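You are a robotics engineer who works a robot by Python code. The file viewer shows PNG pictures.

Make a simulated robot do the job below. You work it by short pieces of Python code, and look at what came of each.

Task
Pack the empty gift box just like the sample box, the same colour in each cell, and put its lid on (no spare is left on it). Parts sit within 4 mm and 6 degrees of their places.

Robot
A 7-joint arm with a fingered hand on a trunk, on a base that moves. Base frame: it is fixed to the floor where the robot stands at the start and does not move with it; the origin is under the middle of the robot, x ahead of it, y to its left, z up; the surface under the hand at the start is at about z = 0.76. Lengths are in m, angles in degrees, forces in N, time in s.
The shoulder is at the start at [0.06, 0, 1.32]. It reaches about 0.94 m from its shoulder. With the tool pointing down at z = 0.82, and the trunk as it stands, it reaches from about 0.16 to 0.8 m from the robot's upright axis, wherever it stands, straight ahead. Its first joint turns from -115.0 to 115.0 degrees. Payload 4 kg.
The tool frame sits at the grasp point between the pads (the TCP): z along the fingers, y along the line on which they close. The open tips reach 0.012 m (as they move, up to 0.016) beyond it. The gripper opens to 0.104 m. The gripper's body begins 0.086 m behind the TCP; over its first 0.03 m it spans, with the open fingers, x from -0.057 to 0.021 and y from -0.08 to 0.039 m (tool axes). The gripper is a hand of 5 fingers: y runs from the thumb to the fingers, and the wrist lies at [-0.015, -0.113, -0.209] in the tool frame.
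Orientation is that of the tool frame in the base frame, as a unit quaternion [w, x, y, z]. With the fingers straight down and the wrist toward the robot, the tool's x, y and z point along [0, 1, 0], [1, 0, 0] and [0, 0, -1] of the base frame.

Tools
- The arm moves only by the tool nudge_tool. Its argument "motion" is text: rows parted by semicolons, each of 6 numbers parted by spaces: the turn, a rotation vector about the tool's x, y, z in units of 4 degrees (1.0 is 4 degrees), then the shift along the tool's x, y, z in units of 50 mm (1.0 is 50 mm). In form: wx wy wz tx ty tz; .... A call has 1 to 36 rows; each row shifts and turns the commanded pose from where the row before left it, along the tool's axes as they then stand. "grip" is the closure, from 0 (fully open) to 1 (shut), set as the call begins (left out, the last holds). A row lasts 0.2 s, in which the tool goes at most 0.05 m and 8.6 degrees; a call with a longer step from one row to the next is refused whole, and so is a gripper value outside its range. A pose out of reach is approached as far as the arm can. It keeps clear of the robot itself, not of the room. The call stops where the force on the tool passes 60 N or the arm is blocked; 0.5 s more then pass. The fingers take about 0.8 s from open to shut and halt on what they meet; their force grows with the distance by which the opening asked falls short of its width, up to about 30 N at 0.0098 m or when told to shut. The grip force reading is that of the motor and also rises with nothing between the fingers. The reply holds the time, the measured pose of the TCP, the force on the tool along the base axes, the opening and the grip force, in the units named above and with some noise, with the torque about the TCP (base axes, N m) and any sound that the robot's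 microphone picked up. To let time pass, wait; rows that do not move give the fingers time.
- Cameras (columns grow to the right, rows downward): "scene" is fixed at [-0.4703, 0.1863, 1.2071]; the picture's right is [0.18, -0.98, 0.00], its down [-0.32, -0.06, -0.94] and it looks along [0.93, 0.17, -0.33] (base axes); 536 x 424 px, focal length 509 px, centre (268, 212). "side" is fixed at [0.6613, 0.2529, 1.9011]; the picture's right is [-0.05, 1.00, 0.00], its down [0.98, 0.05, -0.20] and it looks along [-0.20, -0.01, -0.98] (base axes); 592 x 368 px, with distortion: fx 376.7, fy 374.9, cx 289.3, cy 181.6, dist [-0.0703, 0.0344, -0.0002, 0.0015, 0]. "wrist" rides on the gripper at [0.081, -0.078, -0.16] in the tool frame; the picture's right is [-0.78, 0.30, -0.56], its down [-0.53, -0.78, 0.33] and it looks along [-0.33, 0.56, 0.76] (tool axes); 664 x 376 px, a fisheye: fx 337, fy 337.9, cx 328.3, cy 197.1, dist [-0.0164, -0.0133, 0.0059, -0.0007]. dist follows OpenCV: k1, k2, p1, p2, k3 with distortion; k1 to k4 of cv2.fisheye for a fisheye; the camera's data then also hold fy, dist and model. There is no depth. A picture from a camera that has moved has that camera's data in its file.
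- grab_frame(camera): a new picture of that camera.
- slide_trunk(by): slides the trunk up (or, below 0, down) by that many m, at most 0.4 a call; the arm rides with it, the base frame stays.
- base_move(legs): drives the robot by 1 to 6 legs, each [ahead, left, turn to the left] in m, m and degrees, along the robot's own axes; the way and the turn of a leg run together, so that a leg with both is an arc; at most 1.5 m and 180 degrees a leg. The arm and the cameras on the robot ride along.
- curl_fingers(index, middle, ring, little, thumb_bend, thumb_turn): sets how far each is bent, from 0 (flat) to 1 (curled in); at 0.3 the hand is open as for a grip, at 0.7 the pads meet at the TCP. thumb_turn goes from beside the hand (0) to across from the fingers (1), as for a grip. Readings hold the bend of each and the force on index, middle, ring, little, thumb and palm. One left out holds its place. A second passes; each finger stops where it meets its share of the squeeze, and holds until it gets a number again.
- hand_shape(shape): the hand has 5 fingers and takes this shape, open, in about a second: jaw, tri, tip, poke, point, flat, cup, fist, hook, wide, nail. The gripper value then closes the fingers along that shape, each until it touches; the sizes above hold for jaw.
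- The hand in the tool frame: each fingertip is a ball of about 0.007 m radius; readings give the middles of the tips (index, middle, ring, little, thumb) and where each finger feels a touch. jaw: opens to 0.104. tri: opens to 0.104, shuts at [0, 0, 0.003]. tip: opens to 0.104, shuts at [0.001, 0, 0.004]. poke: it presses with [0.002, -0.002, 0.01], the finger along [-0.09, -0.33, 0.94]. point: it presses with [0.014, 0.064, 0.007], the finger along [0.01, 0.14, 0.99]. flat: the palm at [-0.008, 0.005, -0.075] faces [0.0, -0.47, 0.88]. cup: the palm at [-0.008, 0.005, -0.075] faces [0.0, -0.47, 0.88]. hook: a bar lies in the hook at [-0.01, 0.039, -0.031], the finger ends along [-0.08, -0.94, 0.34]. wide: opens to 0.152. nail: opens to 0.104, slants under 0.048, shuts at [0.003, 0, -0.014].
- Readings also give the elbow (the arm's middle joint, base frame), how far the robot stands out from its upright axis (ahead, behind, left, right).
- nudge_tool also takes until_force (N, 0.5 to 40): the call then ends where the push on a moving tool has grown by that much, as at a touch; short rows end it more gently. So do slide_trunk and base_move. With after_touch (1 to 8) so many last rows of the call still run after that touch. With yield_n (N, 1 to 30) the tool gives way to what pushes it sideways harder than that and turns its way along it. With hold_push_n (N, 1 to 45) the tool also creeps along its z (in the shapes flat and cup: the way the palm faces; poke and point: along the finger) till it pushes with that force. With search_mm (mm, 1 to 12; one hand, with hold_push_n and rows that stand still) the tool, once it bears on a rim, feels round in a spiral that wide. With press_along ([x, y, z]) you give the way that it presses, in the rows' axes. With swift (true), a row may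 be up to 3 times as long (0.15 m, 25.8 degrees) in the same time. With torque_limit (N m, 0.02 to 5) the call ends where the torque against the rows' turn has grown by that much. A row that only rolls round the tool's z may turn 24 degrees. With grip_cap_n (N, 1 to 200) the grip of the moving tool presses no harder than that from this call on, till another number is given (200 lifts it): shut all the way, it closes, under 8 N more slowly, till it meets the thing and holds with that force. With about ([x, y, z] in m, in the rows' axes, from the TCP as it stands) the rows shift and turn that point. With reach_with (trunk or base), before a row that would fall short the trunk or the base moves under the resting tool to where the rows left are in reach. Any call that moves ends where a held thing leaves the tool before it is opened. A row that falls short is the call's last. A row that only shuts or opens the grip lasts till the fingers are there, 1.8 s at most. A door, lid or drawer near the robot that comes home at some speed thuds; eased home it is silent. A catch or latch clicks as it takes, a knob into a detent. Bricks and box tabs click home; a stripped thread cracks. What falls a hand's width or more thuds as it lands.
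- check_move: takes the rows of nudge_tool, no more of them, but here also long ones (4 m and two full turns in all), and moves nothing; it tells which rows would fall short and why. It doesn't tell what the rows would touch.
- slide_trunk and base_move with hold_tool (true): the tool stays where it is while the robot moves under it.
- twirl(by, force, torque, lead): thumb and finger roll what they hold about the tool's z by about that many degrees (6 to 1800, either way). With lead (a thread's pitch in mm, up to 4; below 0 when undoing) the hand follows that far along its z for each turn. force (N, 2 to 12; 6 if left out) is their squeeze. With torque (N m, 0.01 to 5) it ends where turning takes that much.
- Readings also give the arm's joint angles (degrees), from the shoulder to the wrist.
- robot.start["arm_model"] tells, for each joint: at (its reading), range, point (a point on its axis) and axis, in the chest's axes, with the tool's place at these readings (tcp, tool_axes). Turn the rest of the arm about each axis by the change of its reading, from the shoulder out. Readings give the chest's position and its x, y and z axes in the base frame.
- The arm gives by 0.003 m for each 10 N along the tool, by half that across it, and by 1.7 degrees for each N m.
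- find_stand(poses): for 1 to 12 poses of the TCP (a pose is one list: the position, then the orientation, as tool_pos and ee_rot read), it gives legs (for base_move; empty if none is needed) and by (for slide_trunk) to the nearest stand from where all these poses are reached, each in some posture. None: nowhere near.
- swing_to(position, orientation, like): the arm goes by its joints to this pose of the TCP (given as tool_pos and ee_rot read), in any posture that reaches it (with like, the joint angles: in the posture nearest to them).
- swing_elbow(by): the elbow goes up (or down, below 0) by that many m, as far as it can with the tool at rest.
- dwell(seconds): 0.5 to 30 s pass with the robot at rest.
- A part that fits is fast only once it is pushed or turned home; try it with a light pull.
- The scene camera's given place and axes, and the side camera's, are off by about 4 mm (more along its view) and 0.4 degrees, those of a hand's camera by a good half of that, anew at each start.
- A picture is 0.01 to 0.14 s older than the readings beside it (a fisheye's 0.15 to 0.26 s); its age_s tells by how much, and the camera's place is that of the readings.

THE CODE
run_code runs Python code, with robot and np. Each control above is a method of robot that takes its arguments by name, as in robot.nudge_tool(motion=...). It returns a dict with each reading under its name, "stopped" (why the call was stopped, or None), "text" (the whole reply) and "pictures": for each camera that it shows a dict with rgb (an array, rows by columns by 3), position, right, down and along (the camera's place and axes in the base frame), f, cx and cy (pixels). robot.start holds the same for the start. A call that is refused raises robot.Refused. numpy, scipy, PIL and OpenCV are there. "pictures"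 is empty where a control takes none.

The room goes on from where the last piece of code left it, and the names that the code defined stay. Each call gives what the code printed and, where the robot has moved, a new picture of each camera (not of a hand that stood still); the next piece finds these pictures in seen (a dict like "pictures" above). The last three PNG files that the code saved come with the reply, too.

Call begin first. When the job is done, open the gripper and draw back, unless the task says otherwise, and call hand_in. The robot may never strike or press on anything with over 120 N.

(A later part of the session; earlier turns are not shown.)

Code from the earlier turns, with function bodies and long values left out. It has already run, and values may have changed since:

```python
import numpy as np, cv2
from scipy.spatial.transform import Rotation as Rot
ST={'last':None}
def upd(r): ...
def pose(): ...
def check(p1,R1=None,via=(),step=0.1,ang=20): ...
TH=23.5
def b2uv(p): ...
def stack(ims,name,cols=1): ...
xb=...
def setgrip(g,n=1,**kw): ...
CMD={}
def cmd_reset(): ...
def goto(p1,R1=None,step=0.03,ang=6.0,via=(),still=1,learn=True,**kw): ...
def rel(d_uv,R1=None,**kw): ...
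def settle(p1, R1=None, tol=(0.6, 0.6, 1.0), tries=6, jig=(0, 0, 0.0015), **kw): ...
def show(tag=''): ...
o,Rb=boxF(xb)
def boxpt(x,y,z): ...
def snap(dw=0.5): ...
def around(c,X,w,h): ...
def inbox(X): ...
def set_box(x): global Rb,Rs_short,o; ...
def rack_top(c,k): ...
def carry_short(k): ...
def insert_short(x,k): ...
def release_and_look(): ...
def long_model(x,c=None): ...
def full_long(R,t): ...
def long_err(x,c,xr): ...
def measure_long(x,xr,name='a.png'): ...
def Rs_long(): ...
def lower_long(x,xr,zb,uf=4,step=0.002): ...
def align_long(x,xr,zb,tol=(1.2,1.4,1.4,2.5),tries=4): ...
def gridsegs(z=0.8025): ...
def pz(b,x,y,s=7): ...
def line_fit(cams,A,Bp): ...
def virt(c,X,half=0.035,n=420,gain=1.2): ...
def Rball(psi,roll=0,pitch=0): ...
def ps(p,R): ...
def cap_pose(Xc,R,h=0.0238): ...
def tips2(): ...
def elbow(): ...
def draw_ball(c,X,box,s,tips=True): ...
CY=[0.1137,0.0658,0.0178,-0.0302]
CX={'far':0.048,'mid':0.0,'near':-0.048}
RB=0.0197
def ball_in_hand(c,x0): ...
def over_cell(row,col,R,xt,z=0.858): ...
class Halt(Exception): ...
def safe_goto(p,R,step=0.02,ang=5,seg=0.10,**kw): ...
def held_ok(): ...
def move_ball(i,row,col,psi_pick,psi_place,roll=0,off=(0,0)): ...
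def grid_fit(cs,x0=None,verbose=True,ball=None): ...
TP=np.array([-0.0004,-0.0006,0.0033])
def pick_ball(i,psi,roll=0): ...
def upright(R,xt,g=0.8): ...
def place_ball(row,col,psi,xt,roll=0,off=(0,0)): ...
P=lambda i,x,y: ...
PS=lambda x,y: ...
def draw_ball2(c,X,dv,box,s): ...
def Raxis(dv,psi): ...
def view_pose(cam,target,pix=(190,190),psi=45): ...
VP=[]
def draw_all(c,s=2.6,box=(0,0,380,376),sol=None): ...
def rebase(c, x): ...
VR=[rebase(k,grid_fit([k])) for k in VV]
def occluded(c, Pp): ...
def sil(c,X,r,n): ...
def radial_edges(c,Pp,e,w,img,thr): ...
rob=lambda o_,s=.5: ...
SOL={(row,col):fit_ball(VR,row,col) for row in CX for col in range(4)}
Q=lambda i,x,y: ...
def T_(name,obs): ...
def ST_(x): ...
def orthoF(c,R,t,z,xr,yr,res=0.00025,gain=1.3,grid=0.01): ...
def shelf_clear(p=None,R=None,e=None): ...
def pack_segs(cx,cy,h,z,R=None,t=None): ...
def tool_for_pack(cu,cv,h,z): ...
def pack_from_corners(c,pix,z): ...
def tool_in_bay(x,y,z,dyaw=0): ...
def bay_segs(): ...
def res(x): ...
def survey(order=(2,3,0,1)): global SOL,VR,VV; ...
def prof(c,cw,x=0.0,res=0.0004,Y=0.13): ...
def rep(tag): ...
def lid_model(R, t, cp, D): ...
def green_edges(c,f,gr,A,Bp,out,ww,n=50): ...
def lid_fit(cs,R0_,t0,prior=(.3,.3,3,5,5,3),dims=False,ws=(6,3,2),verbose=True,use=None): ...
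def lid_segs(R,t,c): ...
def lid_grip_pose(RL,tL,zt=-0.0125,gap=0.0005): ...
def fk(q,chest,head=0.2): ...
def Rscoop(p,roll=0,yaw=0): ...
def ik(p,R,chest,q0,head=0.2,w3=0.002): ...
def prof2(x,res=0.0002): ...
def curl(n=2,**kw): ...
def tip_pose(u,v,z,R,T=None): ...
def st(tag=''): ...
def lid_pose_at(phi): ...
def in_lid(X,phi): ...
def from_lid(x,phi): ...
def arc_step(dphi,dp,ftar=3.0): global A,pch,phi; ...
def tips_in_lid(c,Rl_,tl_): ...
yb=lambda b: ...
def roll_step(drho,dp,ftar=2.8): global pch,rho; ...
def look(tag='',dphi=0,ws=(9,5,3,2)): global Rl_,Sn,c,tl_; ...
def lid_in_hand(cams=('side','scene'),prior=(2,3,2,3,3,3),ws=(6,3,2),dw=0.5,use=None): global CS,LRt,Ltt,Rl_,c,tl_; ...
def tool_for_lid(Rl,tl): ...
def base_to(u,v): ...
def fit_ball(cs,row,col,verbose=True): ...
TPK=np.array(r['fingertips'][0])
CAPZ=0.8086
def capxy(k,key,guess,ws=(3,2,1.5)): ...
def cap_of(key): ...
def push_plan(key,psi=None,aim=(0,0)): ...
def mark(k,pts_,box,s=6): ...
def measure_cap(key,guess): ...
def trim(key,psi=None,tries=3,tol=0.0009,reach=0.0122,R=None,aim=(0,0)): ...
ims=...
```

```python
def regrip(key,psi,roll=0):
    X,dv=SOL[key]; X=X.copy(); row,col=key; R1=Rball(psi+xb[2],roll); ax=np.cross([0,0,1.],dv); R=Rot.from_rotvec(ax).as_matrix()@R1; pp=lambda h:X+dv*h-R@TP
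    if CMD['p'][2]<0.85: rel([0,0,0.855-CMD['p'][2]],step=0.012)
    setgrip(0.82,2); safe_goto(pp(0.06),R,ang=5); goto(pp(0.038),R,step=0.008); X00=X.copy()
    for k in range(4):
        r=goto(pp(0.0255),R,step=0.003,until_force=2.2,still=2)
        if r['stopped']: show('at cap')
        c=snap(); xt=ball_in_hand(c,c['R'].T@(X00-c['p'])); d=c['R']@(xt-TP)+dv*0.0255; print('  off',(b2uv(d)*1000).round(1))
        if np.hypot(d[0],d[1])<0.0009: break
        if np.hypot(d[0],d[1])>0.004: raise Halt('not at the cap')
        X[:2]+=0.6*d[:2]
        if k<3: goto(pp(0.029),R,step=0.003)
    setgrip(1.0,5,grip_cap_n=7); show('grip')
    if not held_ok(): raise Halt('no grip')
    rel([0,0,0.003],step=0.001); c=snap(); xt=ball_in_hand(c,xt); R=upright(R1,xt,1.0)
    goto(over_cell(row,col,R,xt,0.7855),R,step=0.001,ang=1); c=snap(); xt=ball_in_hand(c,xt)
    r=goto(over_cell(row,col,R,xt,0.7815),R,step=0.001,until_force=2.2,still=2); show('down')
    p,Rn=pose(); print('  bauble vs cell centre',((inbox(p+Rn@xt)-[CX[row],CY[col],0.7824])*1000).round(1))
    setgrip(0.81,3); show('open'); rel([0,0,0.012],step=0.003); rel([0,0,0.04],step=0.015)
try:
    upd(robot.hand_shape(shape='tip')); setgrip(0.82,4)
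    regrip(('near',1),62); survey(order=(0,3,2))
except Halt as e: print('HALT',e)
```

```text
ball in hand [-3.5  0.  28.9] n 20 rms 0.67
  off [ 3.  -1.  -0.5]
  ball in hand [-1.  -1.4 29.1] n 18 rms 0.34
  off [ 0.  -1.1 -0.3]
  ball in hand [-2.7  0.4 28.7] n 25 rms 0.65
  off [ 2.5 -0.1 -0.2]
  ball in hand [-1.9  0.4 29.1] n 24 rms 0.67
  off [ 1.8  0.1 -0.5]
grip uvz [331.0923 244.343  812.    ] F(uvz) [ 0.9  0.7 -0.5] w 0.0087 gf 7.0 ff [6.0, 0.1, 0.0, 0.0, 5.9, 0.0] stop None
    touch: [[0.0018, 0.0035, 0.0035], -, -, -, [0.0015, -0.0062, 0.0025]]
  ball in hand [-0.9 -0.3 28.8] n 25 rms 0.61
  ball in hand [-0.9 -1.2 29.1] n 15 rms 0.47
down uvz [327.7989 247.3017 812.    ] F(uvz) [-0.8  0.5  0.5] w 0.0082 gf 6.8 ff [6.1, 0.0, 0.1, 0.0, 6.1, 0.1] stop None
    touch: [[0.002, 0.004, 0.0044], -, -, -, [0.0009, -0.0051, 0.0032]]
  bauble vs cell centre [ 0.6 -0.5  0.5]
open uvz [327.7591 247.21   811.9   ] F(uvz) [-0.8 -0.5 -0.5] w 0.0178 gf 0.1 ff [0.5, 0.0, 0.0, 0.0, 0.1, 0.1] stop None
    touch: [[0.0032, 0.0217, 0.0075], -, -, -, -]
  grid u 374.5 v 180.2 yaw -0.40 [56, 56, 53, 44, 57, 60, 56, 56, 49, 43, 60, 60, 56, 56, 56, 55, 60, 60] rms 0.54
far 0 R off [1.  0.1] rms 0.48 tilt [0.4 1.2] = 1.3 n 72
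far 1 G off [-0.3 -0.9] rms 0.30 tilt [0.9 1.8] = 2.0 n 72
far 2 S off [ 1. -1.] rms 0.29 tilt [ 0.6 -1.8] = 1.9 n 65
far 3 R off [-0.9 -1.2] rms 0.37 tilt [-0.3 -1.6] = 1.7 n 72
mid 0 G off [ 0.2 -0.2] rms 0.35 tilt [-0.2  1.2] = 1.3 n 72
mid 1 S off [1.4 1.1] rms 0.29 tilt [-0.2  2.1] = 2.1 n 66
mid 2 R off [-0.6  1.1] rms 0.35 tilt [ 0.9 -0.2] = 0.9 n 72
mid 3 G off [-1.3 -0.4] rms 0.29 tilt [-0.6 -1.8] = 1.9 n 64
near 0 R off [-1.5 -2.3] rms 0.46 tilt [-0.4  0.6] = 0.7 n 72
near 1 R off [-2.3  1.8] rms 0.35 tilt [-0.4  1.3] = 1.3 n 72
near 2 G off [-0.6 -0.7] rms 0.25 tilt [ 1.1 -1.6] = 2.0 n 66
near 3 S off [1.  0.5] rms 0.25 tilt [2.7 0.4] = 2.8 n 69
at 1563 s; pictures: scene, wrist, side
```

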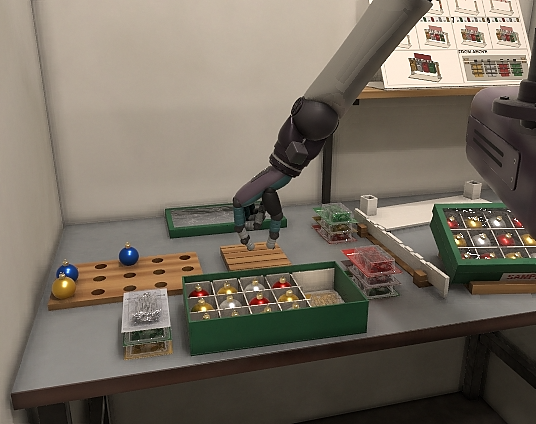

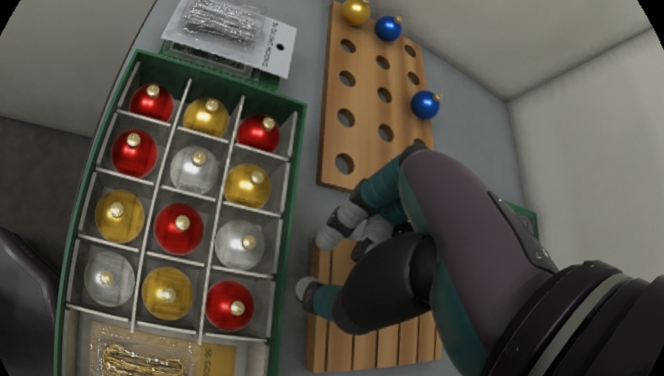

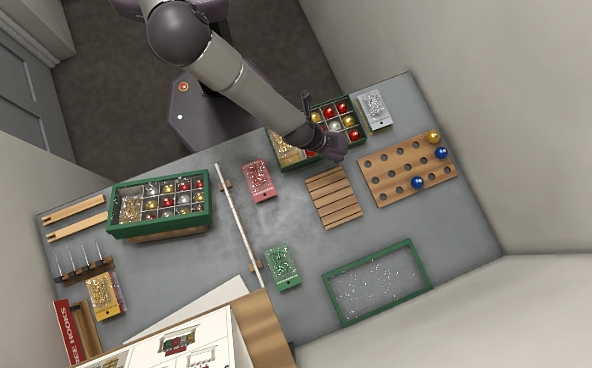

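```python
def shift_ball(key,psi,roll=0):
    X,dv=SOL[key]; row,col=key; R=Rball(psi+xb[2],roll); mv=(boxpt(CX[row],CY[col],0.7824)-X)*[1,1,0]; pp=lambda h:X+dv*h-R@TP
    if CMD['p'][2]<0.85: rel([0,0,0.855-CMD['p'][2]],step=0.012)
    setgrip(0.84,2); safe_goto(pp(0.06),R,ang=5); goto(pp(0.038),R,step=0.008)
    e=settle(pp(0.0255),R,tol=(0.6,0.6,0.9),tries=4,jig=(0,0,0.002),step=0.003,until_force=2.2); print('  landed',e.round(1))
    if ST['last']['stopped']: show('touch'); raise Halt('touch')
    setgrip(1.0,5,grip_cap_n=7); show('grip')
    if not held_ok(): raise Halt('no grip')
    c=snap(); p0=c['p']; goto(CMD['p']+[0,0,0.002],R,step=0.001,still=0,learn=False)
    e=settle(p0+mv+[0,0,0.001],R,tol=(0.5,0.5,1.0),tries=4,jig=(0,0,0.0015),step=0.001); print('  moved, off by',e.round(1))
    r=goto(CMD['p']+[0,0,-0.0017],R,step=0.0006,until_force=2.2,still=1); show('down')
    setgrip(0.84,3); show('open'); rel([0,0,0.012],step=0.003); rel([0,0,0.035],step=0.015)
try:
    shift_ball(('near',1),62); shift_ball(('near',0),40,0); survey(order=(0,3,2))
except Halt as e: print('HALT',e)
```

```text
landed [0.8 0.2 0. ]
grip uvz [325.3947 249.5466 810.9   ] F(uvz) [ 0.3  1.  -0.9] w 0.0095 gf 7.0 ff [5.7, 0.0, 0.0, 0.1, 5.7, 0.1] stop None
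    touch: [[0.0001, 0.0054, 0.0044], -, -, -, [-0.0004, -0.0052, 0.0027]]
  moved, off by [-0.7 -0.4  0.1]
down uvz [326.9696 246.899  809.6   ] F(uvz) [ 0.2 -0.3  0.9] w 0.0069 gf 6.9 ff [5.2, 0.0, 0.0, 0.1, 5.4, 0.0] stop None
    touch: [[-0.0002, 0.0063, 0.0038], -, -, -, [0.0, -0.0045, 0.0037]]
open uvz [326.838  246.8471 809.3   ] F(uvz) [ 0.8  0.5 -0.3] w 0.0156 gf 0.1 ff [0.0, 0.0, 0.0, 0.0, 0.1, 0.1] stop None
  landed [-0.7  0.4 -1. ]
grip uvz [324.5704 292.5412 813.    ] F(uvz) [-0.2  0.8  3.7] w 0.0 gf 7.3 ff [0.0, 0.0, 0.1, 0.1, 0.1, 0.1] stop None
HALT no grip
at 1601 s; pictures: scene, wrist, side
```

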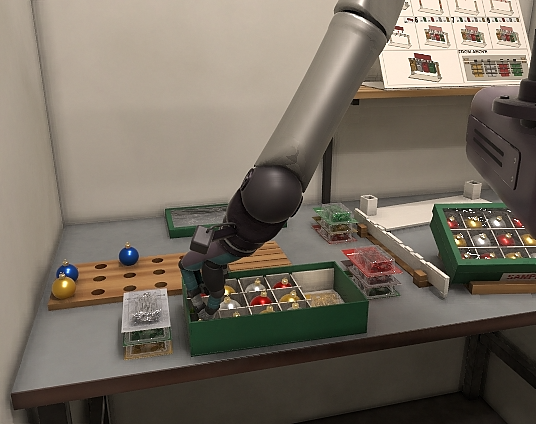

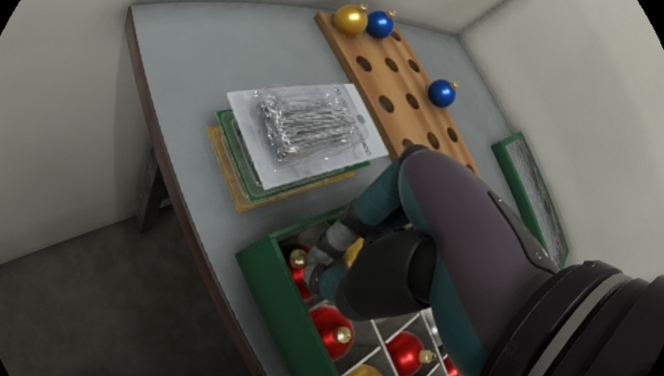

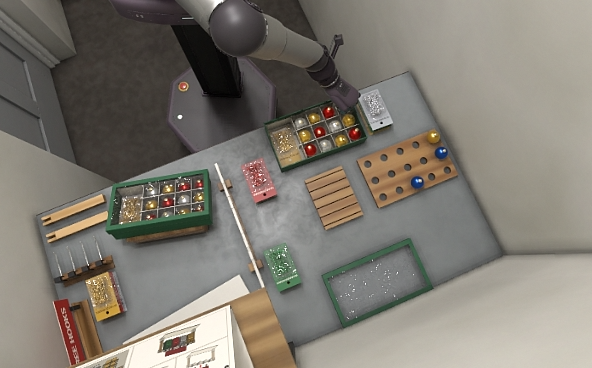

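```python
import inspect
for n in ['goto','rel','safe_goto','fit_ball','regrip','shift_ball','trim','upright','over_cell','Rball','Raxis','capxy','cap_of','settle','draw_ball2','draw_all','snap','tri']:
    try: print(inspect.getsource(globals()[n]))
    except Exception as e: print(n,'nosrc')
show()
cmd_reset()
rel([0,0,0.012],step=0.004)
rel([0,0,0.035],step=0.01)
show()
```

```text
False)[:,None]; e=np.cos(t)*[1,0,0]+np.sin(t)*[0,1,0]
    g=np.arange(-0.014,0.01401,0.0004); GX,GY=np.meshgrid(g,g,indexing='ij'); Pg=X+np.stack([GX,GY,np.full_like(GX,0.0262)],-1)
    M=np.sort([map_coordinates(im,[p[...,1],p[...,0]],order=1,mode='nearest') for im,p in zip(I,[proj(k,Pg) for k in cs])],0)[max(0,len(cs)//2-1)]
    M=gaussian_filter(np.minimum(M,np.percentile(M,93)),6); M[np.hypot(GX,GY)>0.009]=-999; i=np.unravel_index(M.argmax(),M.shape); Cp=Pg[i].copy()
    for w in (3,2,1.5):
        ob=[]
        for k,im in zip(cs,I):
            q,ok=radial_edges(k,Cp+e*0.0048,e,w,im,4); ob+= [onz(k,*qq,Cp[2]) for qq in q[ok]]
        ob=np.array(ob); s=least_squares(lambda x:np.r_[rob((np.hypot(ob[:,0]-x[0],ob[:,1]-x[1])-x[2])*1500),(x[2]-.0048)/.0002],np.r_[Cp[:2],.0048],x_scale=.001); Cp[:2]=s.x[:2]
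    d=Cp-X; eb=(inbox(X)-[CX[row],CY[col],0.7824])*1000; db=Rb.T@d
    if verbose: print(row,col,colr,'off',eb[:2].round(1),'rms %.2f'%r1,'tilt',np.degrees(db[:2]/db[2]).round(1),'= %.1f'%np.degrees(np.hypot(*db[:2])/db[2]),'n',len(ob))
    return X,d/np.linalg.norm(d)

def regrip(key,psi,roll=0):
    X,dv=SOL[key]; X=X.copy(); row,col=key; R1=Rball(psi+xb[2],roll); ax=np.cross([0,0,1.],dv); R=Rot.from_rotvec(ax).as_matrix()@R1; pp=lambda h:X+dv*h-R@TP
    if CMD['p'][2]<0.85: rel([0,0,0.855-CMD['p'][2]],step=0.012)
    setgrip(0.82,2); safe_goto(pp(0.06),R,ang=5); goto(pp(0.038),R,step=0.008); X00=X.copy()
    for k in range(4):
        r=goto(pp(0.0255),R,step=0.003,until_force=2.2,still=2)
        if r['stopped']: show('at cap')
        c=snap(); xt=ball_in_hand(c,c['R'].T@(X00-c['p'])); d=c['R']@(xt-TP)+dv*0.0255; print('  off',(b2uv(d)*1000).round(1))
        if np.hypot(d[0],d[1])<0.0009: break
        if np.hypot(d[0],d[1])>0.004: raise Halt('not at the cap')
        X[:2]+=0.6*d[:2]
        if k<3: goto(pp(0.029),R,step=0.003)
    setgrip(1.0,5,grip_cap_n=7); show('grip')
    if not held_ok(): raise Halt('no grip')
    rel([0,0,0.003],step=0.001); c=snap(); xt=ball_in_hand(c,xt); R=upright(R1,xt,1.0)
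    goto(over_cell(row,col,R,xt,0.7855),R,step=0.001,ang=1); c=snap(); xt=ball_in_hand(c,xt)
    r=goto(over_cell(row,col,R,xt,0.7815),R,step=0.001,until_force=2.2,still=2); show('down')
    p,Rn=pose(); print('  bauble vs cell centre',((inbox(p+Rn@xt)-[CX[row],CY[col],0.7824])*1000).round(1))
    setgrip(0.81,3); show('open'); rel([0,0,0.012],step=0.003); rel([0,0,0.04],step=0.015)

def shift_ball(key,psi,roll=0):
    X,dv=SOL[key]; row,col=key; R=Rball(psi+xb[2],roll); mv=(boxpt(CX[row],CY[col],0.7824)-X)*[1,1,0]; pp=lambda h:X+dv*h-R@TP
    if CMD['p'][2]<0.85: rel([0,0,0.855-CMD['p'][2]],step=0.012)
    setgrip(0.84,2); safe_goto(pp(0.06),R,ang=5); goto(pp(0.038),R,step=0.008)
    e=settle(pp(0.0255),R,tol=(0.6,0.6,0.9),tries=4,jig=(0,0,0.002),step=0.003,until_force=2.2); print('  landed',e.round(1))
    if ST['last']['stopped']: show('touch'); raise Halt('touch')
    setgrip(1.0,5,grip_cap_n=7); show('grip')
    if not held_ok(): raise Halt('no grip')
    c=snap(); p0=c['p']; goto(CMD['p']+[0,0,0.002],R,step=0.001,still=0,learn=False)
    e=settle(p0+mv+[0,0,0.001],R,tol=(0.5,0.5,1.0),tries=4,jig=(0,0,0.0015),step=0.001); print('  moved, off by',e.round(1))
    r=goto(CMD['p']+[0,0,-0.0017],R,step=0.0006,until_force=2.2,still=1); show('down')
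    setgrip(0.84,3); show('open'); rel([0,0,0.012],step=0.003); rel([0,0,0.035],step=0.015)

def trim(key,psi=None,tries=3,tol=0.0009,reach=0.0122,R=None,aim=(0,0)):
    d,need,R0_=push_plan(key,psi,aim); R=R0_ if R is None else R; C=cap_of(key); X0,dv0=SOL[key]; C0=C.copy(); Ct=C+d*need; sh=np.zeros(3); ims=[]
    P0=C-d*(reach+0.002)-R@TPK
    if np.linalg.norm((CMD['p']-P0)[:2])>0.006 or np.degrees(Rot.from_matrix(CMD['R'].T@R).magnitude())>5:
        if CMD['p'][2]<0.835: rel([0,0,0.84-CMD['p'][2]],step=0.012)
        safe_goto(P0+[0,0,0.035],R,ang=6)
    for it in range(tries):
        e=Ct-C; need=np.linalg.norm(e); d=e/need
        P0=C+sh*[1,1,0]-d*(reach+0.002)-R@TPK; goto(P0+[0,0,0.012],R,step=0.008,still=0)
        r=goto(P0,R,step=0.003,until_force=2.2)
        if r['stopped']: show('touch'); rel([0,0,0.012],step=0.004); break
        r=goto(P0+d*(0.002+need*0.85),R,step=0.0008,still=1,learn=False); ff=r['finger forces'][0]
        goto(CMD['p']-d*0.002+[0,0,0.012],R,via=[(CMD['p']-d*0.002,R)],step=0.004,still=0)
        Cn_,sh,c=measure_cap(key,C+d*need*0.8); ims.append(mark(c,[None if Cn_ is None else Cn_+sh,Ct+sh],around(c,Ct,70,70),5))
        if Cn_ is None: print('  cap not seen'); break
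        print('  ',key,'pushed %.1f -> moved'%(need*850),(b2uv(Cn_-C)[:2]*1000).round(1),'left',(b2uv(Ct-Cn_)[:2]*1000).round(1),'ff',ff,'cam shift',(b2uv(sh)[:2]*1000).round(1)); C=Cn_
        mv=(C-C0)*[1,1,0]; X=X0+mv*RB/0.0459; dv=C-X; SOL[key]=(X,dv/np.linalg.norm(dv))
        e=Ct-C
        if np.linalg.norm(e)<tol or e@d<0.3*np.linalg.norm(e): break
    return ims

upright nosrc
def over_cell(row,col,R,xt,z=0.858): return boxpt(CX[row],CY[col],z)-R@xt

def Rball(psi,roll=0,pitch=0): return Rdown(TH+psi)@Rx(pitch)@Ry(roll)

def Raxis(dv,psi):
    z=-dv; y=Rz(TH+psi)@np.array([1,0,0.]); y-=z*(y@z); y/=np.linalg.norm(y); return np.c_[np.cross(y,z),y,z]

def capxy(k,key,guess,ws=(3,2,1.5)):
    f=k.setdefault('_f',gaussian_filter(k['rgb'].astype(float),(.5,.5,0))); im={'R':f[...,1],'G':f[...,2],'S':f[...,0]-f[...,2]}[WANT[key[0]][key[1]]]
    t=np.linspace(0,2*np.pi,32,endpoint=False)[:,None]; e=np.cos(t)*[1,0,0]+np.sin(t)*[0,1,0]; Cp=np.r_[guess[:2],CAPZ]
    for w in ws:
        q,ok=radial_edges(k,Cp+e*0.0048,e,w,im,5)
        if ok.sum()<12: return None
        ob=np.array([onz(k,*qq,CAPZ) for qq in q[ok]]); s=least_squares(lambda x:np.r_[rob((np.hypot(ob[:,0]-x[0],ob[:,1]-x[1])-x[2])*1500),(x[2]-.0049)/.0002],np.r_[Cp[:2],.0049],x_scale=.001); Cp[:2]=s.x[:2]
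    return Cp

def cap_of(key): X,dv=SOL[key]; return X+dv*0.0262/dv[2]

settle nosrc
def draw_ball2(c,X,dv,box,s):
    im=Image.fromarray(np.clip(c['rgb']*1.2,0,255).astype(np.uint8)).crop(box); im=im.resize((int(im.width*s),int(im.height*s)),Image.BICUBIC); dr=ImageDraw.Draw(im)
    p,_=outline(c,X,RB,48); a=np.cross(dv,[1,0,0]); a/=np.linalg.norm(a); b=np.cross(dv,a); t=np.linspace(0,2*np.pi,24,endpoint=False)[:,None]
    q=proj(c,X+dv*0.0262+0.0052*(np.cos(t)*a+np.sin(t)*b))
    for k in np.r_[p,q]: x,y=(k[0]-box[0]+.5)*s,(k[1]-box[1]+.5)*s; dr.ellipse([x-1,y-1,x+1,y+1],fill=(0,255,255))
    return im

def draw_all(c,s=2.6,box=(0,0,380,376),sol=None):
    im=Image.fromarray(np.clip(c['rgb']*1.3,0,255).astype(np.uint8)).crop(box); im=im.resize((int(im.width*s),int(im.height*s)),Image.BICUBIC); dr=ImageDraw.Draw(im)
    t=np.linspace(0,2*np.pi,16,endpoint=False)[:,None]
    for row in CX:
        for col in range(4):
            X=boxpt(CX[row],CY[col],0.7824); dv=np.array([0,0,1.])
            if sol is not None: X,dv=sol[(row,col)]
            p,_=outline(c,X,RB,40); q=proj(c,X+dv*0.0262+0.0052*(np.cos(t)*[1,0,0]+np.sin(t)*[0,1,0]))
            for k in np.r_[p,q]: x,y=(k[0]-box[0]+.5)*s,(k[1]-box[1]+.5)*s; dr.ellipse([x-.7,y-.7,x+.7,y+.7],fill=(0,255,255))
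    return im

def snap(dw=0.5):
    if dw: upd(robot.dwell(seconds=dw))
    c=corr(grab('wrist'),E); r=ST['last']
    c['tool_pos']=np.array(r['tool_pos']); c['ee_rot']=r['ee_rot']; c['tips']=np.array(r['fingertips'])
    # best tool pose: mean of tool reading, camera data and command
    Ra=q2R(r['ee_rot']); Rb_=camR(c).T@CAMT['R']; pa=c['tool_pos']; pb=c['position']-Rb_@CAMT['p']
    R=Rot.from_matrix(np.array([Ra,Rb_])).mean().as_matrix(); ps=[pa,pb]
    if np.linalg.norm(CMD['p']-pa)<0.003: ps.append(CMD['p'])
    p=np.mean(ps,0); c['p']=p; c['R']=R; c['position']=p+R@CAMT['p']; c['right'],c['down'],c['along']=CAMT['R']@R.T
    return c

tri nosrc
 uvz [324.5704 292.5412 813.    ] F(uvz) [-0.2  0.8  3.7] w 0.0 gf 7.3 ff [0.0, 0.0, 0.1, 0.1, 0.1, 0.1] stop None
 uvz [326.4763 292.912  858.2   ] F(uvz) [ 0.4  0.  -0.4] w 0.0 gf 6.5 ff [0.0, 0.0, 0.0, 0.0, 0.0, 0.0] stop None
at 1604 s; pictures: scene, wrist, side
```

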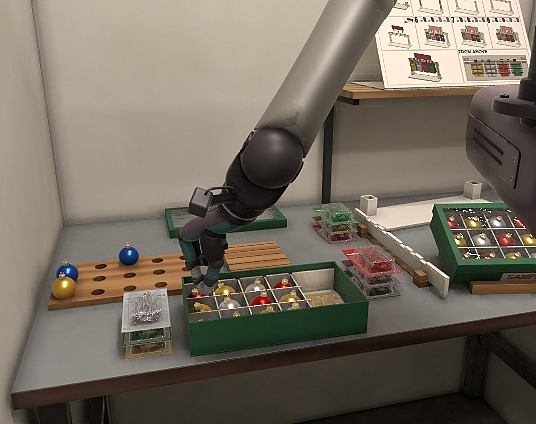

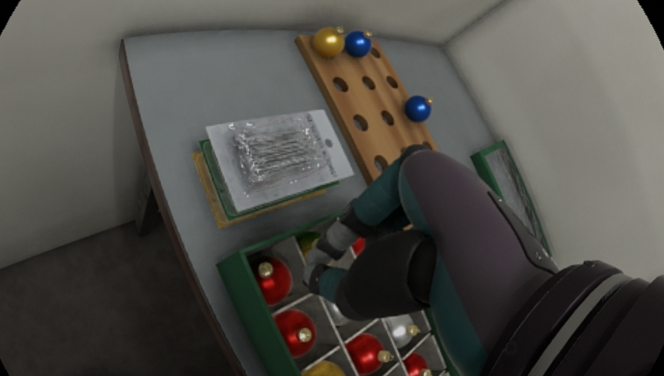

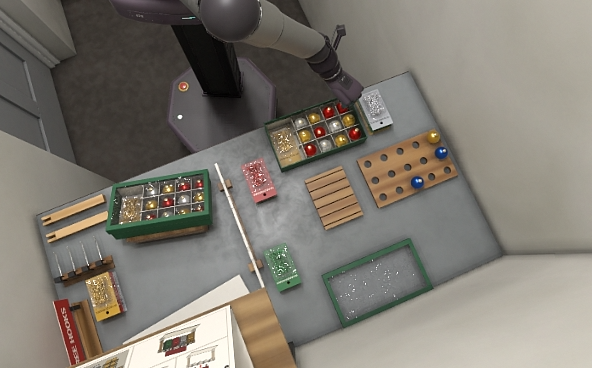

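```python
setgrip(0.84,2)
survey()
print(xb)
X,dv=SOL[('near',0)]
ims=[draw_ball2(k,X,dv,around(k,X+[0,0,0.01],110,110),4) for k in VR]
stack(ims,'a.png',cols=4)
```

```text
grid u 373.3 v 180.4 yaw -0.12 [42, 44, 51, 55, 60, 60, 56, 56, 50, 47, 60, 60, 57, 56, 54, 46, 59, 60, 50, 53, 53, 29, 55, 57] rms 0.53
far 0 R off [-2.3  3.3] rms 0.41 tilt [-10.6   8.8] = 13.8 n 96
far 1 G off [3.5 3.2] rms 0.32 tilt [ 9.8 12.5] = 15.9 n 92
far 2 S off [ 1.  -2.9] rms 0.31 tilt [-0.3 -6.4] = 6.4 n 87
far 3 R off [-2.8 -2.7] rms 0.37 tilt [-6.  -5.7] = 8.2 n 96
mid 0 G off [-3.2  3.2] rms 0.40 tilt [-9.5 10.2] = 14.0 n 89
mid 1 S off [1.1 3.1] rms 0.33 tilt [-0.9  7.2] = 7.2 n 87
mid 2 R off [ 3. -3.] rms 0.37 tilt [ 10.4 -11.1] = 15.2 n 95
mid 3 G off [-3.4 -3. ] rms 0.35 tilt [-6.7 -8.6] = 10.9 n 85
near 0 R off [-2.6 -1.3] rms 0.44 tilt [-13.8  17.8] = 22.5 n 74
near 1 R off [-2.6  0.5] rms 0.31 tilt [-4.7  0.7] = 4.8 n 94
near 2 G off [ 2.5 -3. ] rms 0.31 tilt [10.  -8.2] = 13.0 n 93
near 3 S off [2.5 0.2] rms 0.26 tilt [ 6.7 -0.2] = 6.7 n 85
[ 0.3733  0.1804 -0.1186  0.1481  0.2742  0.8169 -0.0001  0.7621]
at 1618 s; pictures: scene, wrist, side, a.png
```

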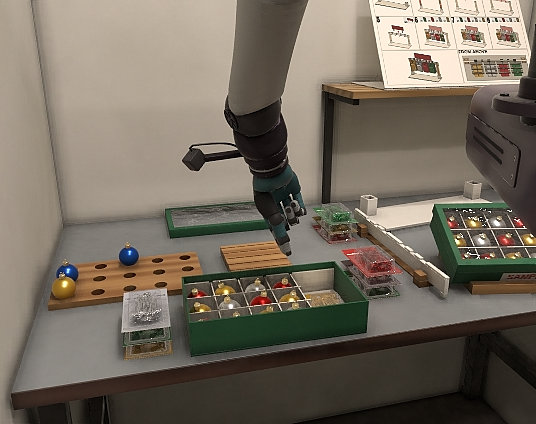

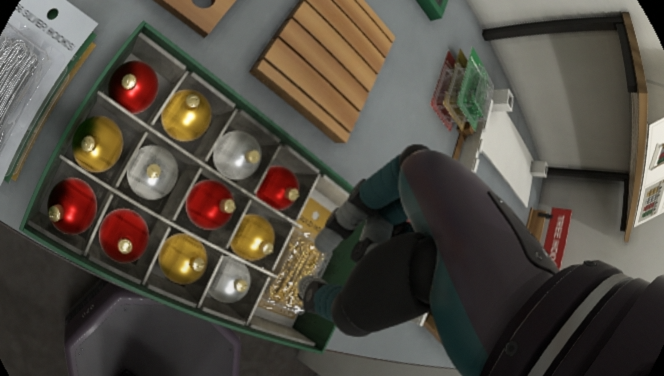

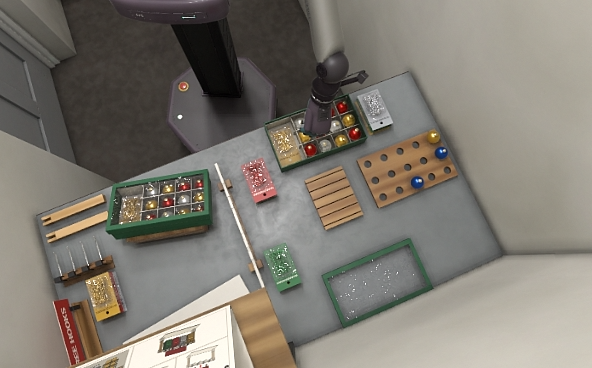

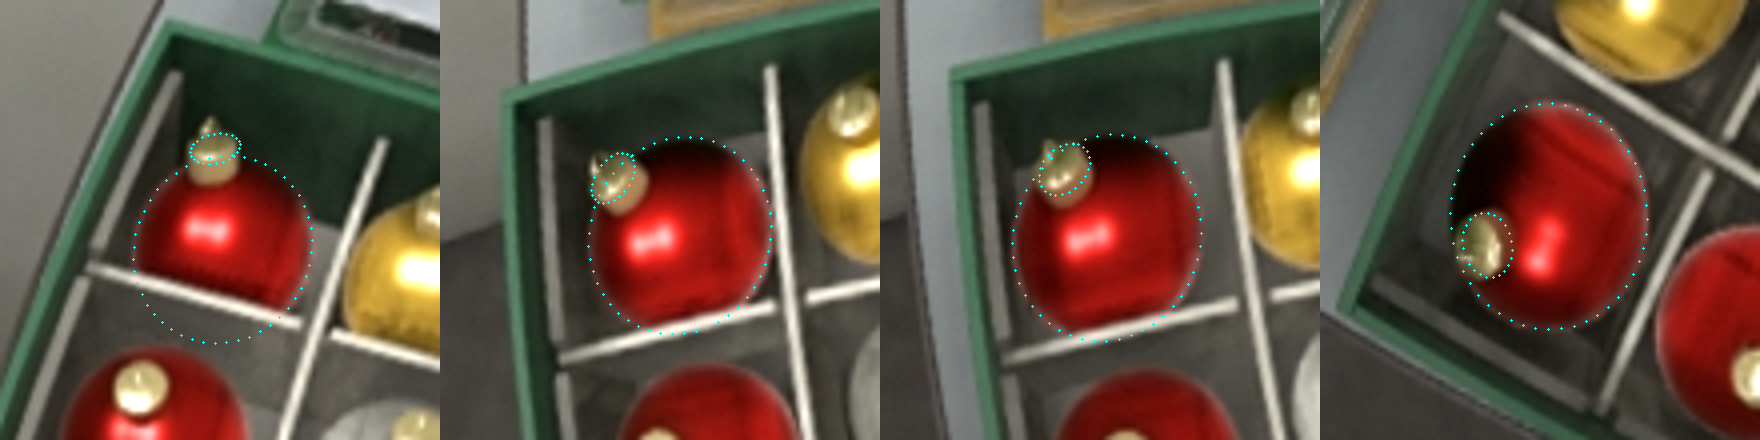

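```python
import time
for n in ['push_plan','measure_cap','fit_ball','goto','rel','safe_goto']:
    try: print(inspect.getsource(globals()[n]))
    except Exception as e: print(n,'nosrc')
print(TPK,TP,CX,CY,CAPZ,RB)
print([ (b2uv(p).round(3)) for p,R in VP])
```

```text
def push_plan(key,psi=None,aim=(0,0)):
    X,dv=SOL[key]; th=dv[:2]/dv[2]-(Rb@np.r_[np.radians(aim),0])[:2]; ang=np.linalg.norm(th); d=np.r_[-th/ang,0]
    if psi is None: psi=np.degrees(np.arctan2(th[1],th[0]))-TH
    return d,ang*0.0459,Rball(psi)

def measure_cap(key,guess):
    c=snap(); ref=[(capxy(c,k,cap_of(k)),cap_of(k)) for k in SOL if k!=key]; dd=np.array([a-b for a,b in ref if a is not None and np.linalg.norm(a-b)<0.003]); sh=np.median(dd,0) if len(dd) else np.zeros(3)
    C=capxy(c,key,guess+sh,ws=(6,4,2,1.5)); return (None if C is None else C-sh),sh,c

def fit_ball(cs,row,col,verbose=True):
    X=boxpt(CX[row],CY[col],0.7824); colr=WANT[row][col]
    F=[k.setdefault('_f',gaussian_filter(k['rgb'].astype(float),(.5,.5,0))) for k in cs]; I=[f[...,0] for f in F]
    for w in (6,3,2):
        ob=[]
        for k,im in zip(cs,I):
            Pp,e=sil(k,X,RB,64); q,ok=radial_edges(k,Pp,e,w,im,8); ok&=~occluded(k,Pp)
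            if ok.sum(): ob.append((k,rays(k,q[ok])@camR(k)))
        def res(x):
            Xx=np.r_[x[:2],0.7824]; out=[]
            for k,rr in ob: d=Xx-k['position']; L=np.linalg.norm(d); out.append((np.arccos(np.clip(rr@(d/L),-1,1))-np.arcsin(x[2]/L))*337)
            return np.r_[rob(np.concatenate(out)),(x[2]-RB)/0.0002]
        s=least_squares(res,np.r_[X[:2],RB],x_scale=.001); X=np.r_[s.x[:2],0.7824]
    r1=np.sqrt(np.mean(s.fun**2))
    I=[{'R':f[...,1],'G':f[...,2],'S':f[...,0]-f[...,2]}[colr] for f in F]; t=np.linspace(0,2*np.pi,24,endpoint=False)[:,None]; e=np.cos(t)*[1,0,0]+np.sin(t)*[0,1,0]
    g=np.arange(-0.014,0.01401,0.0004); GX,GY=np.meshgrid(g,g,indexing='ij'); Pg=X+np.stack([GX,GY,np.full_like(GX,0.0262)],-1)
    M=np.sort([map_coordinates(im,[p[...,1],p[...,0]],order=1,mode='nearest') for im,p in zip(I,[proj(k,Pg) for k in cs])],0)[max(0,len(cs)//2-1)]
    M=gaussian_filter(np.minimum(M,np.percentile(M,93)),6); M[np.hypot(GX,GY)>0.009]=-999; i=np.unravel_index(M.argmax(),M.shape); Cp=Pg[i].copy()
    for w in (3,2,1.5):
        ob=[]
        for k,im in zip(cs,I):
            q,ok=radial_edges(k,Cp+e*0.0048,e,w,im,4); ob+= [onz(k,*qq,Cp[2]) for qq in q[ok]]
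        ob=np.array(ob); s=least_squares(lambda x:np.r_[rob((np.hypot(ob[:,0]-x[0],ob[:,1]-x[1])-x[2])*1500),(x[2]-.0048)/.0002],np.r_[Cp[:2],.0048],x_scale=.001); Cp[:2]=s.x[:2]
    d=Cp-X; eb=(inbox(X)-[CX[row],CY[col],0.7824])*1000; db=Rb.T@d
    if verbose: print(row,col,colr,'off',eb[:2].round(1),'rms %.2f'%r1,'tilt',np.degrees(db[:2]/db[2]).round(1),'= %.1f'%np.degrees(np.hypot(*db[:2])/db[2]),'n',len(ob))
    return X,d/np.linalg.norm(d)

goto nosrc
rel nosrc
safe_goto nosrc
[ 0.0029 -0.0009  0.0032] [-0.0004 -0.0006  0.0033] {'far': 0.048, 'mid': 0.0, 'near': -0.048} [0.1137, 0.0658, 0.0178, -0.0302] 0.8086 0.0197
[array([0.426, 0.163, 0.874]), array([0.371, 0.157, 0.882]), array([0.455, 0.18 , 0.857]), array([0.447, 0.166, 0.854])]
at 1618 s; pictures: none, as the robot has not moved
```

```python
rel([0,0,0.02],step=0.01)
upd(robot.hand_shape(shape='poke'))
show()
for key in SOL:
    d,need,R=push_plan(key); X,dv=SOL[key]; th=dv[:2]/dv[2]; psi=np.degrees(np.arctan2(th[1],th[0]))-TH
    C=cap_of(key); P0=C-d*0.0131-R@TPK
    print(key,'psi %.0f need %.1f'%((psi+180)%360-180,need*1000),'tip in cell',((inbox(C-d*0.0131)-[CX[key[0]],CY[key[1]],0])*1000).round(1))
for psi in (-60,-30,0,45,90,120,140):
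    print(psi,check(boxpt(0,0.04,0.83),Rball(psi)))
```

```text
uvz [370.9388 155.9205 909.6   ] F(uvz) [-0.2 -0.2 -0.2] w 0.0 gf 0.0 ff [0.1, 0.1, 0.0, 0.1, 0.0, 0.0] stop None
('far', 0) psi 140 need 11.1 tip in cell [-17.3  15.6 808.6]
('far', 1) psi 52 need 12.8 tip in cell [ 16.1  19.2 808.6]
('far', 2) psi -93 need 5.1 tip in cell [  0.2 -18.9 808.6]
('far', 3) psi -137 need 6.6 tip in cell [-15.  -14.4 808.6]
('mid', 0) psi 133 need 11.2 tip in cell [-16.5  17.5 808.6]
('mid', 1) psi 97 need 5.8 tip in cell [ -1.   19.3 808.6]
('mid', 2) psi -47 need 12.2 tip in cell [ 16.8 -17.6 808.6]
('mid', 3) psi -128 need 8.7 tip in cell [-14.4 -17.3 808.6]
('near', 0) psi 128 need 18.0 tip in cell [-16.9  17.2 808.6]
('near', 1) psi 171 need 3.8 tip in cell [-17.7   2.9 808.6]
('near', 2) psi -39 need 10.4 tip in cell [ 17.2 -15.1 808.6]
('near', 3) psi -2 need 5.4 tip in cell [ 18.6  -0.2 808.6]
-60 every row is in reach
fingertips at the last pose, as now bent (base frame): [[0.26, 0.35, 0.826], [0.246, 0.347, 0.872], [0.234, 0.336, 0.883], [0.226, 0.326, 0.887], [0.261, 0.36, 0.867]]
-30 every row is in reach
fingertips at the last pose, as now bent (base frame): [[0.26, 0.353, 0.826], [0.25, 0.343, 0.872], [0.245, 0.328, 0.883], [0.243, 0.315, 0.887], [0.256, 0.363, 0.867]]
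0 every row is in reach
fingertips at the last pose, as now bent (base frame): [[0.259, 0.355, 0.826], [0.255, 0.342, 0.872], [0.258, 0.326, 0.883], [0.263, 0.314, 0.887], [0.25, 0.362, 0.867]]
45 every row is in reach
fingertips at the last pose, as now bent (base frame): [[0.255, 0.357, 0.826], [0.262, 0.345, 0.872], [0.275, 0.336, 0.883], [0.287, 0.33, 0.887], [0.245, 0.356, 0.867]]
90 every row is in reach
fingertips at the last pose, as now bent (base frame): [[0.251, 0.355, 0.826], [0.265, 0.351, 0.872], [0.28, 0.355, 0.883], [0.293, 0.359, 0.887], [0.245, 0.347, 0.867]]
120 every row is in reach
fingertips at the last pose, as now bent (base frame): [[0.25, 0.353, 0.826], [0.263, 0.356, 0.872], [0.275, 0.368, 0.883], [0.284, 0.377, 0.887], [0.248, 0.343, 0.867]]
140 every row is in reach
fingertips at the last pose, as now bent (base frame): [[0.249, 0.351, 0.826], [0.261, 0.359, 0.872], [0.269, 0.374, 0.883], [0.273, 0.386, 0.887], [0.252, 0.341, 0.867]]
at 1621 s; pictures: scene, wrist, side
```

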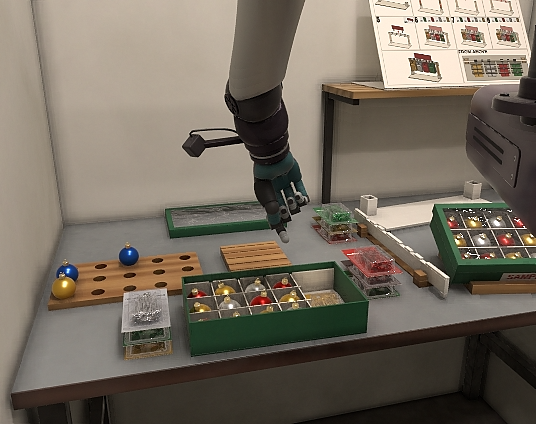

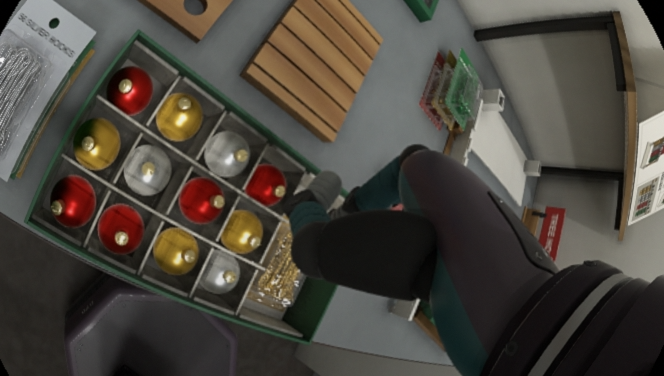

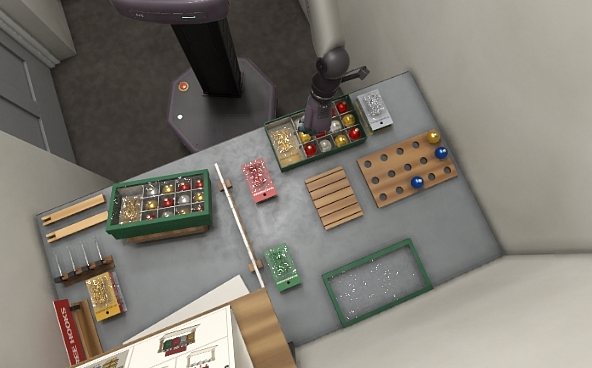

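```python
ims=[]
ims+=trim(('near',3),reach=0.0111)
ims+=trim(('near',2),reach=0.0111)
ims+=trim(('mid',2),reach=0.0111)
rel([0,0,0.03],step=0.012)
stack(ims,'a.png',cols=5)
```

```text
('near', 3) pushed 4.6 -> moved [-4.9  1.4] left [-0.5 -1.2] ff 0.1 cam shift [0.6 0.5]
   ('near', 3) pushed 1.1 -> moved [-1.9  1.3] left [ 1.4 -2.5] ff 0.1 cam shift [0.4 0.6]
  cap not seen
   ('near', 2) pushed 8.8 -> moved [-7.   6.5] left [-1.   0.1] ff 0.0 cam shift [ 0.5 -0.1]
   ('near', 2) pushed 0.8 -> moved [-0.6  0.1] left [-0.4 -0.1] ff 0.0 cam shift [0.8 1.3]
   ('mid', 2) pushed 10.4 -> moved [-5.9  8.9] left [-2.5  0. ] ff 0.0 cam shift [1.3 0.7]
   ('mid', 2) pushed 2.1 -> moved [-1.4  0.2] left [-1.1 -0.2] ff 0.0 cam shift [1.5 0.4]
   ('mid', 2) pushed 1.0 -> moved [-0.2 -0.4] left [-0.9  0.3] ff 0.0 cam shift [1.4 0.7]
at 1677 s; pictures: scene, wrist, side, a.png
```

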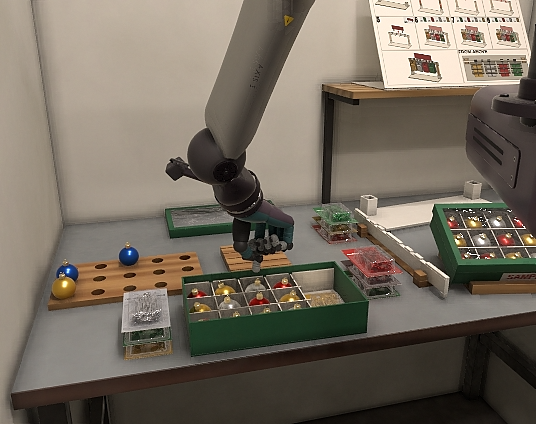

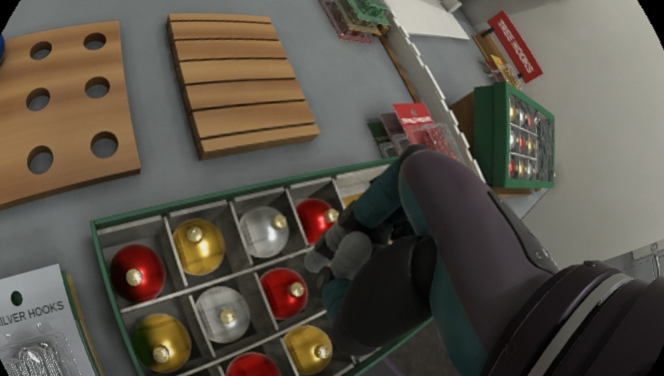

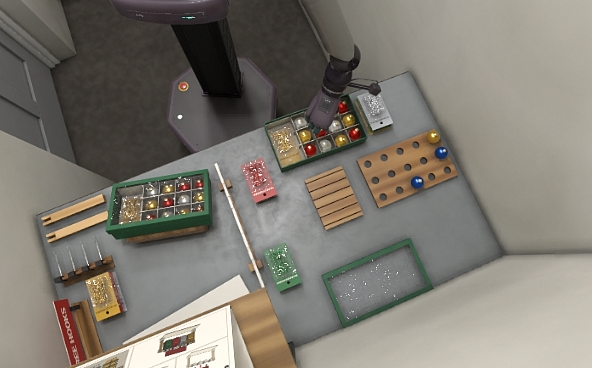

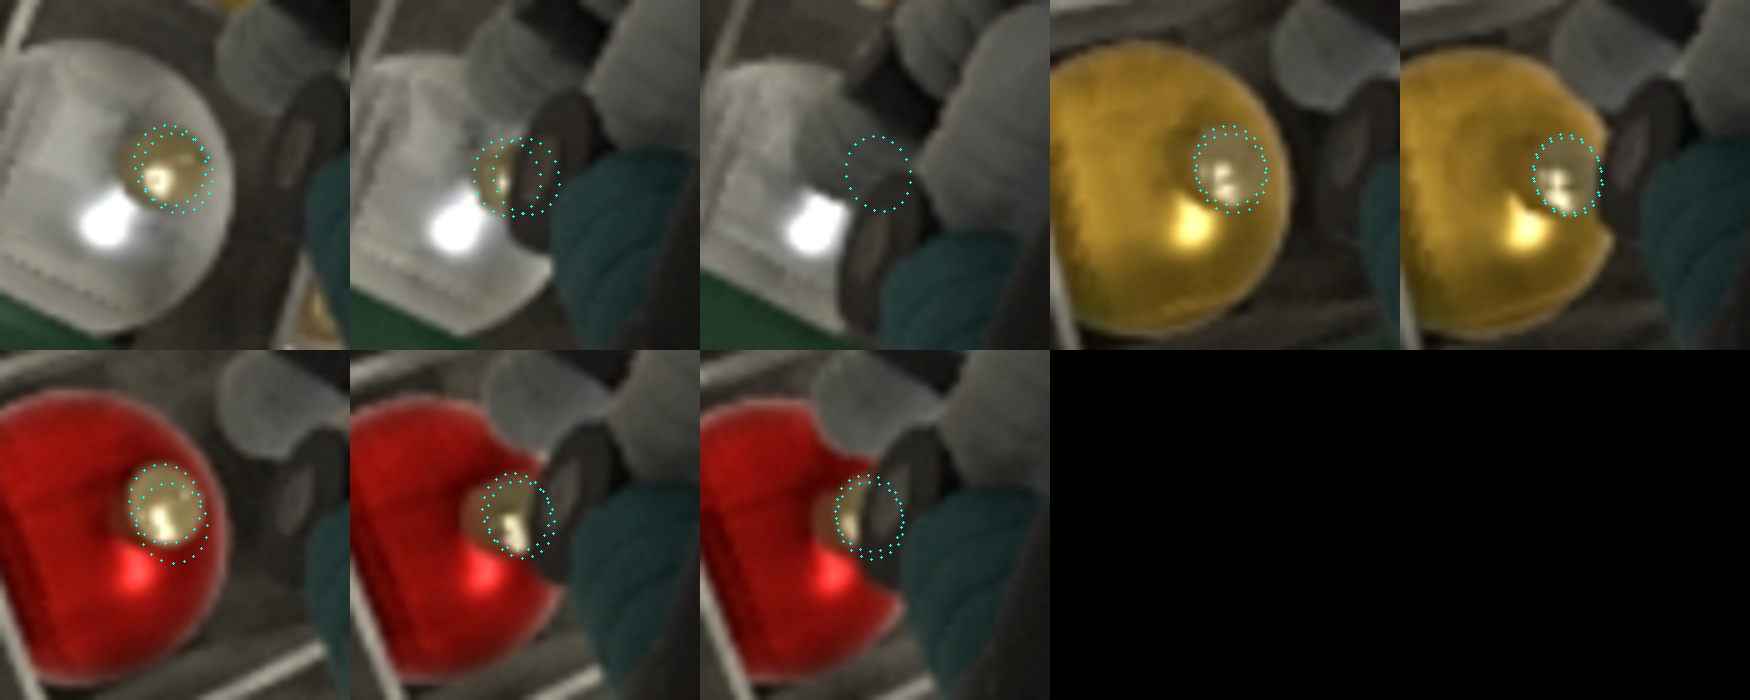

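```python
import io, contextlib
LOG=[]
def state():
    return {k:np.r_[((inbox(X)-[CX[k[0]],CY[k[1]],0])*1000)[:2],np.degrees((Rb.T@dv)[:2]/(Rb.T@dv)[2])] for k,(X,dv) in SOL.items()}
def sv(tag='',keys=None):
    with contextlib.redirect_stdout(io.StringIO()): survey()
    s=state(); LOG.append((tag,ST['last'].get('time'),xb.copy(),s))
    print('--',tag,'box',(xb[:2]*1000).round(1),xb[2].round(2))
    for row in CX:
        print('  '+' | '.join('%s%d %5.1f %5.1f t%5.1f %5.1f'%(row[0],c,*s[(row,c)]) for c in range(4)))
sv('after trim')
upd(robot.dwell(seconds=30))
sv('30 s later')
print(ST['last'].keys())
```

```text
-- after trim box [373.7 180.8] -0.08
  f0  -2.5   3.2 t-10.7   8.7 | f1   3.3   3.2 t  9.9  12.4 | f2   0.8  -2.8 t -0.2  -6.6 | f3  -2.9  -2.7 t -6.4  -5.6
  m0  -3.1   3.2 t -8.9  10.1 | m1   1.0   3.1 t -1.0   7.1 | m2  -0.6   1.1 t  1.2  -0.0 | m3  -3.1  -2.9 t -5.6  -8.2
  n0  -2.7  -1.3 t-14.0  18.3 | n1  -2.6   0.5 t -4.7   0.7 | n2  -1.1   0.0 t -0.3   0.3 | n3   0.1  -0.5 t  0.7  -2.0
-- 30 s later box [374.1 180.6] -0.08
  f0  -2.5   3.0 t-10.9   8.7 | f1   3.3   3.1 t  9.6  12.3 | f2   0.7  -2.8 t -0.4  -6.2 | f3  -3.0  -2.6 t -6.2  -5.5
  m0  -3.1   3.0 t -8.8  10.0 | m1   1.0   3.0 t -1.0   7.3 | m2  -0.6   1.1 t  1.2  -0.1 | m3  -3.1  -2.8 t -5.6  -8.6
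  n0  -2.6  -1.4 t-13.8  18.2 | n1  -2.6   0.4 t -4.8   0.7 | n2  -1.1   0.0 t -0.2   0.4 | n3   0.2  -0.4 t  0.6  -1.9
dict_keys(['stopped', 'text', 'time', 'tool_pos', 'ee_rot', 'wrist_force', 'mean force', 'torque', 'gripper_width', 'gripper_force', 'shape', 'bend', 'finger forces', 'fingertips', 'joint angles', 'elbow', 'trunk travel left (down, up)', 'robot x, y, heading', 'stands out', 'chest position', 'chest axes', 'stops so far', 'pictures'])
at 1736 s; pictures: scene, wrist, side
```

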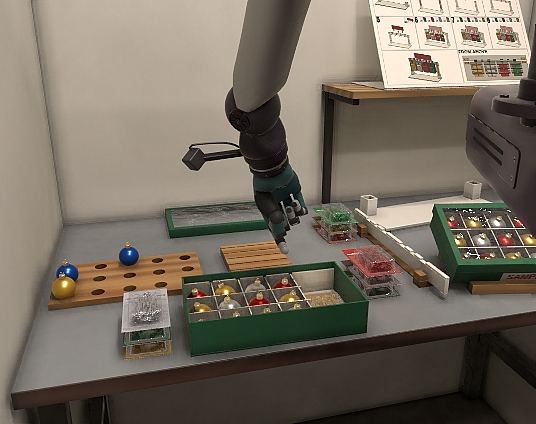

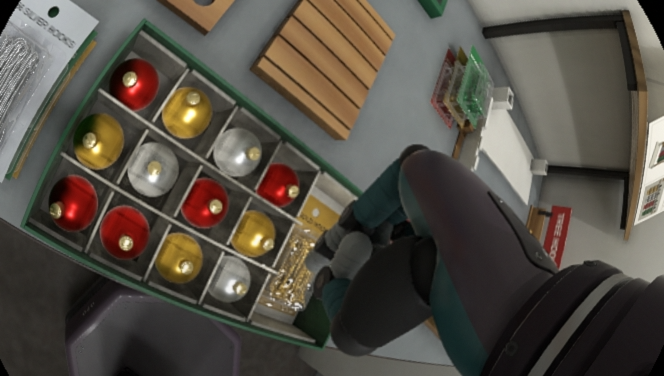

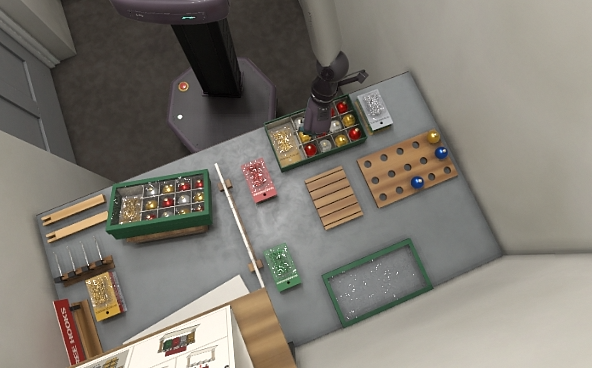

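```python
R=Rball(45)
def tip_at(x,y,z,R): return boxpt(x,y,z)-R@TPK
safe_goto(tip_at(0,-0.1385,0.86,R),R)
goto(tip_at(0,-0.1385,0.827,R),R,step=0.008)
r=goto(tip_at(0,-0.1385,0.821,R),R,step=0.0005,until_force=1.5); show('press')
upd(robot.dwell(seconds=10)); show('held'); print(ST['last']['mean force'])
cmd_reset(); rel([0,0,0.004],step=0.002); rel([0,0,0.04],step=0.015)
sv('rim press')
```

```text
STOPPED: stopped in row 8: the force on the tool changed by as much as was asked; the commanded pose now lies on the row's line, as far along as the tool got
press uvz [374.4606  39.1296 829.    ] F(uvz) [-0.2  0.1  0.5] w 0.0 gf 0.1 ff [0.1, 0.1, 0.0, 0.0, 0.1, 0.0] stop stopped in row 8: the force on the tool changed by as much as was asked; the commanded pose now lies on the row's line, as far along as the tool got
held uvz [376.5938  40.2739 827.7   ] F(uvz) [ 0.8 -0.8  0.2] w 0.0 gf 0.1 ff [0.0, 0.1, 0.1, 0.0, 0.0, 0.0] stop None
[-0.04, -0.05, -0.07]
Traceback (most recent call last):
  File "code171", line 8, in <module>
    sv('rim press')
    ~~^^^^^^^^^^^^^
  File "code170", line 6, in sv
    with contextlib.redirect_stdout(io.StringIO()): survey()
                                                    ~~~~~~^^
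  File "code125", line 5, in survey
    p,R=VP[k]; safe_goto(p+[0,0,0.008],R,step=0.02,ang=4); VV.append(snap())
               ~~~~~~~~~^^^^^^^^^^^^^^^^^^^^^^^^^^^^^^^^^
Halt: reach: would fall short: row 12, 13 (row 12: joint 7 at its end (1 is at the shoulder); short by 0.004 m and 4.0 degrees; another posture of the arm reaches the last pose; with reach_with the robot looks for a place from which the rows are in reach)
fingertips at the last pose, as now bent (base frame): [[0.276, 0.293, 0.886], [0.287, 0.3, 0.936], [0.291, 0.288, 0.949], [0.295, 0.279, 0.959], [0.281, 0.311, 0.926]]
at 1765 s; pictures: scene, wrist, side
```

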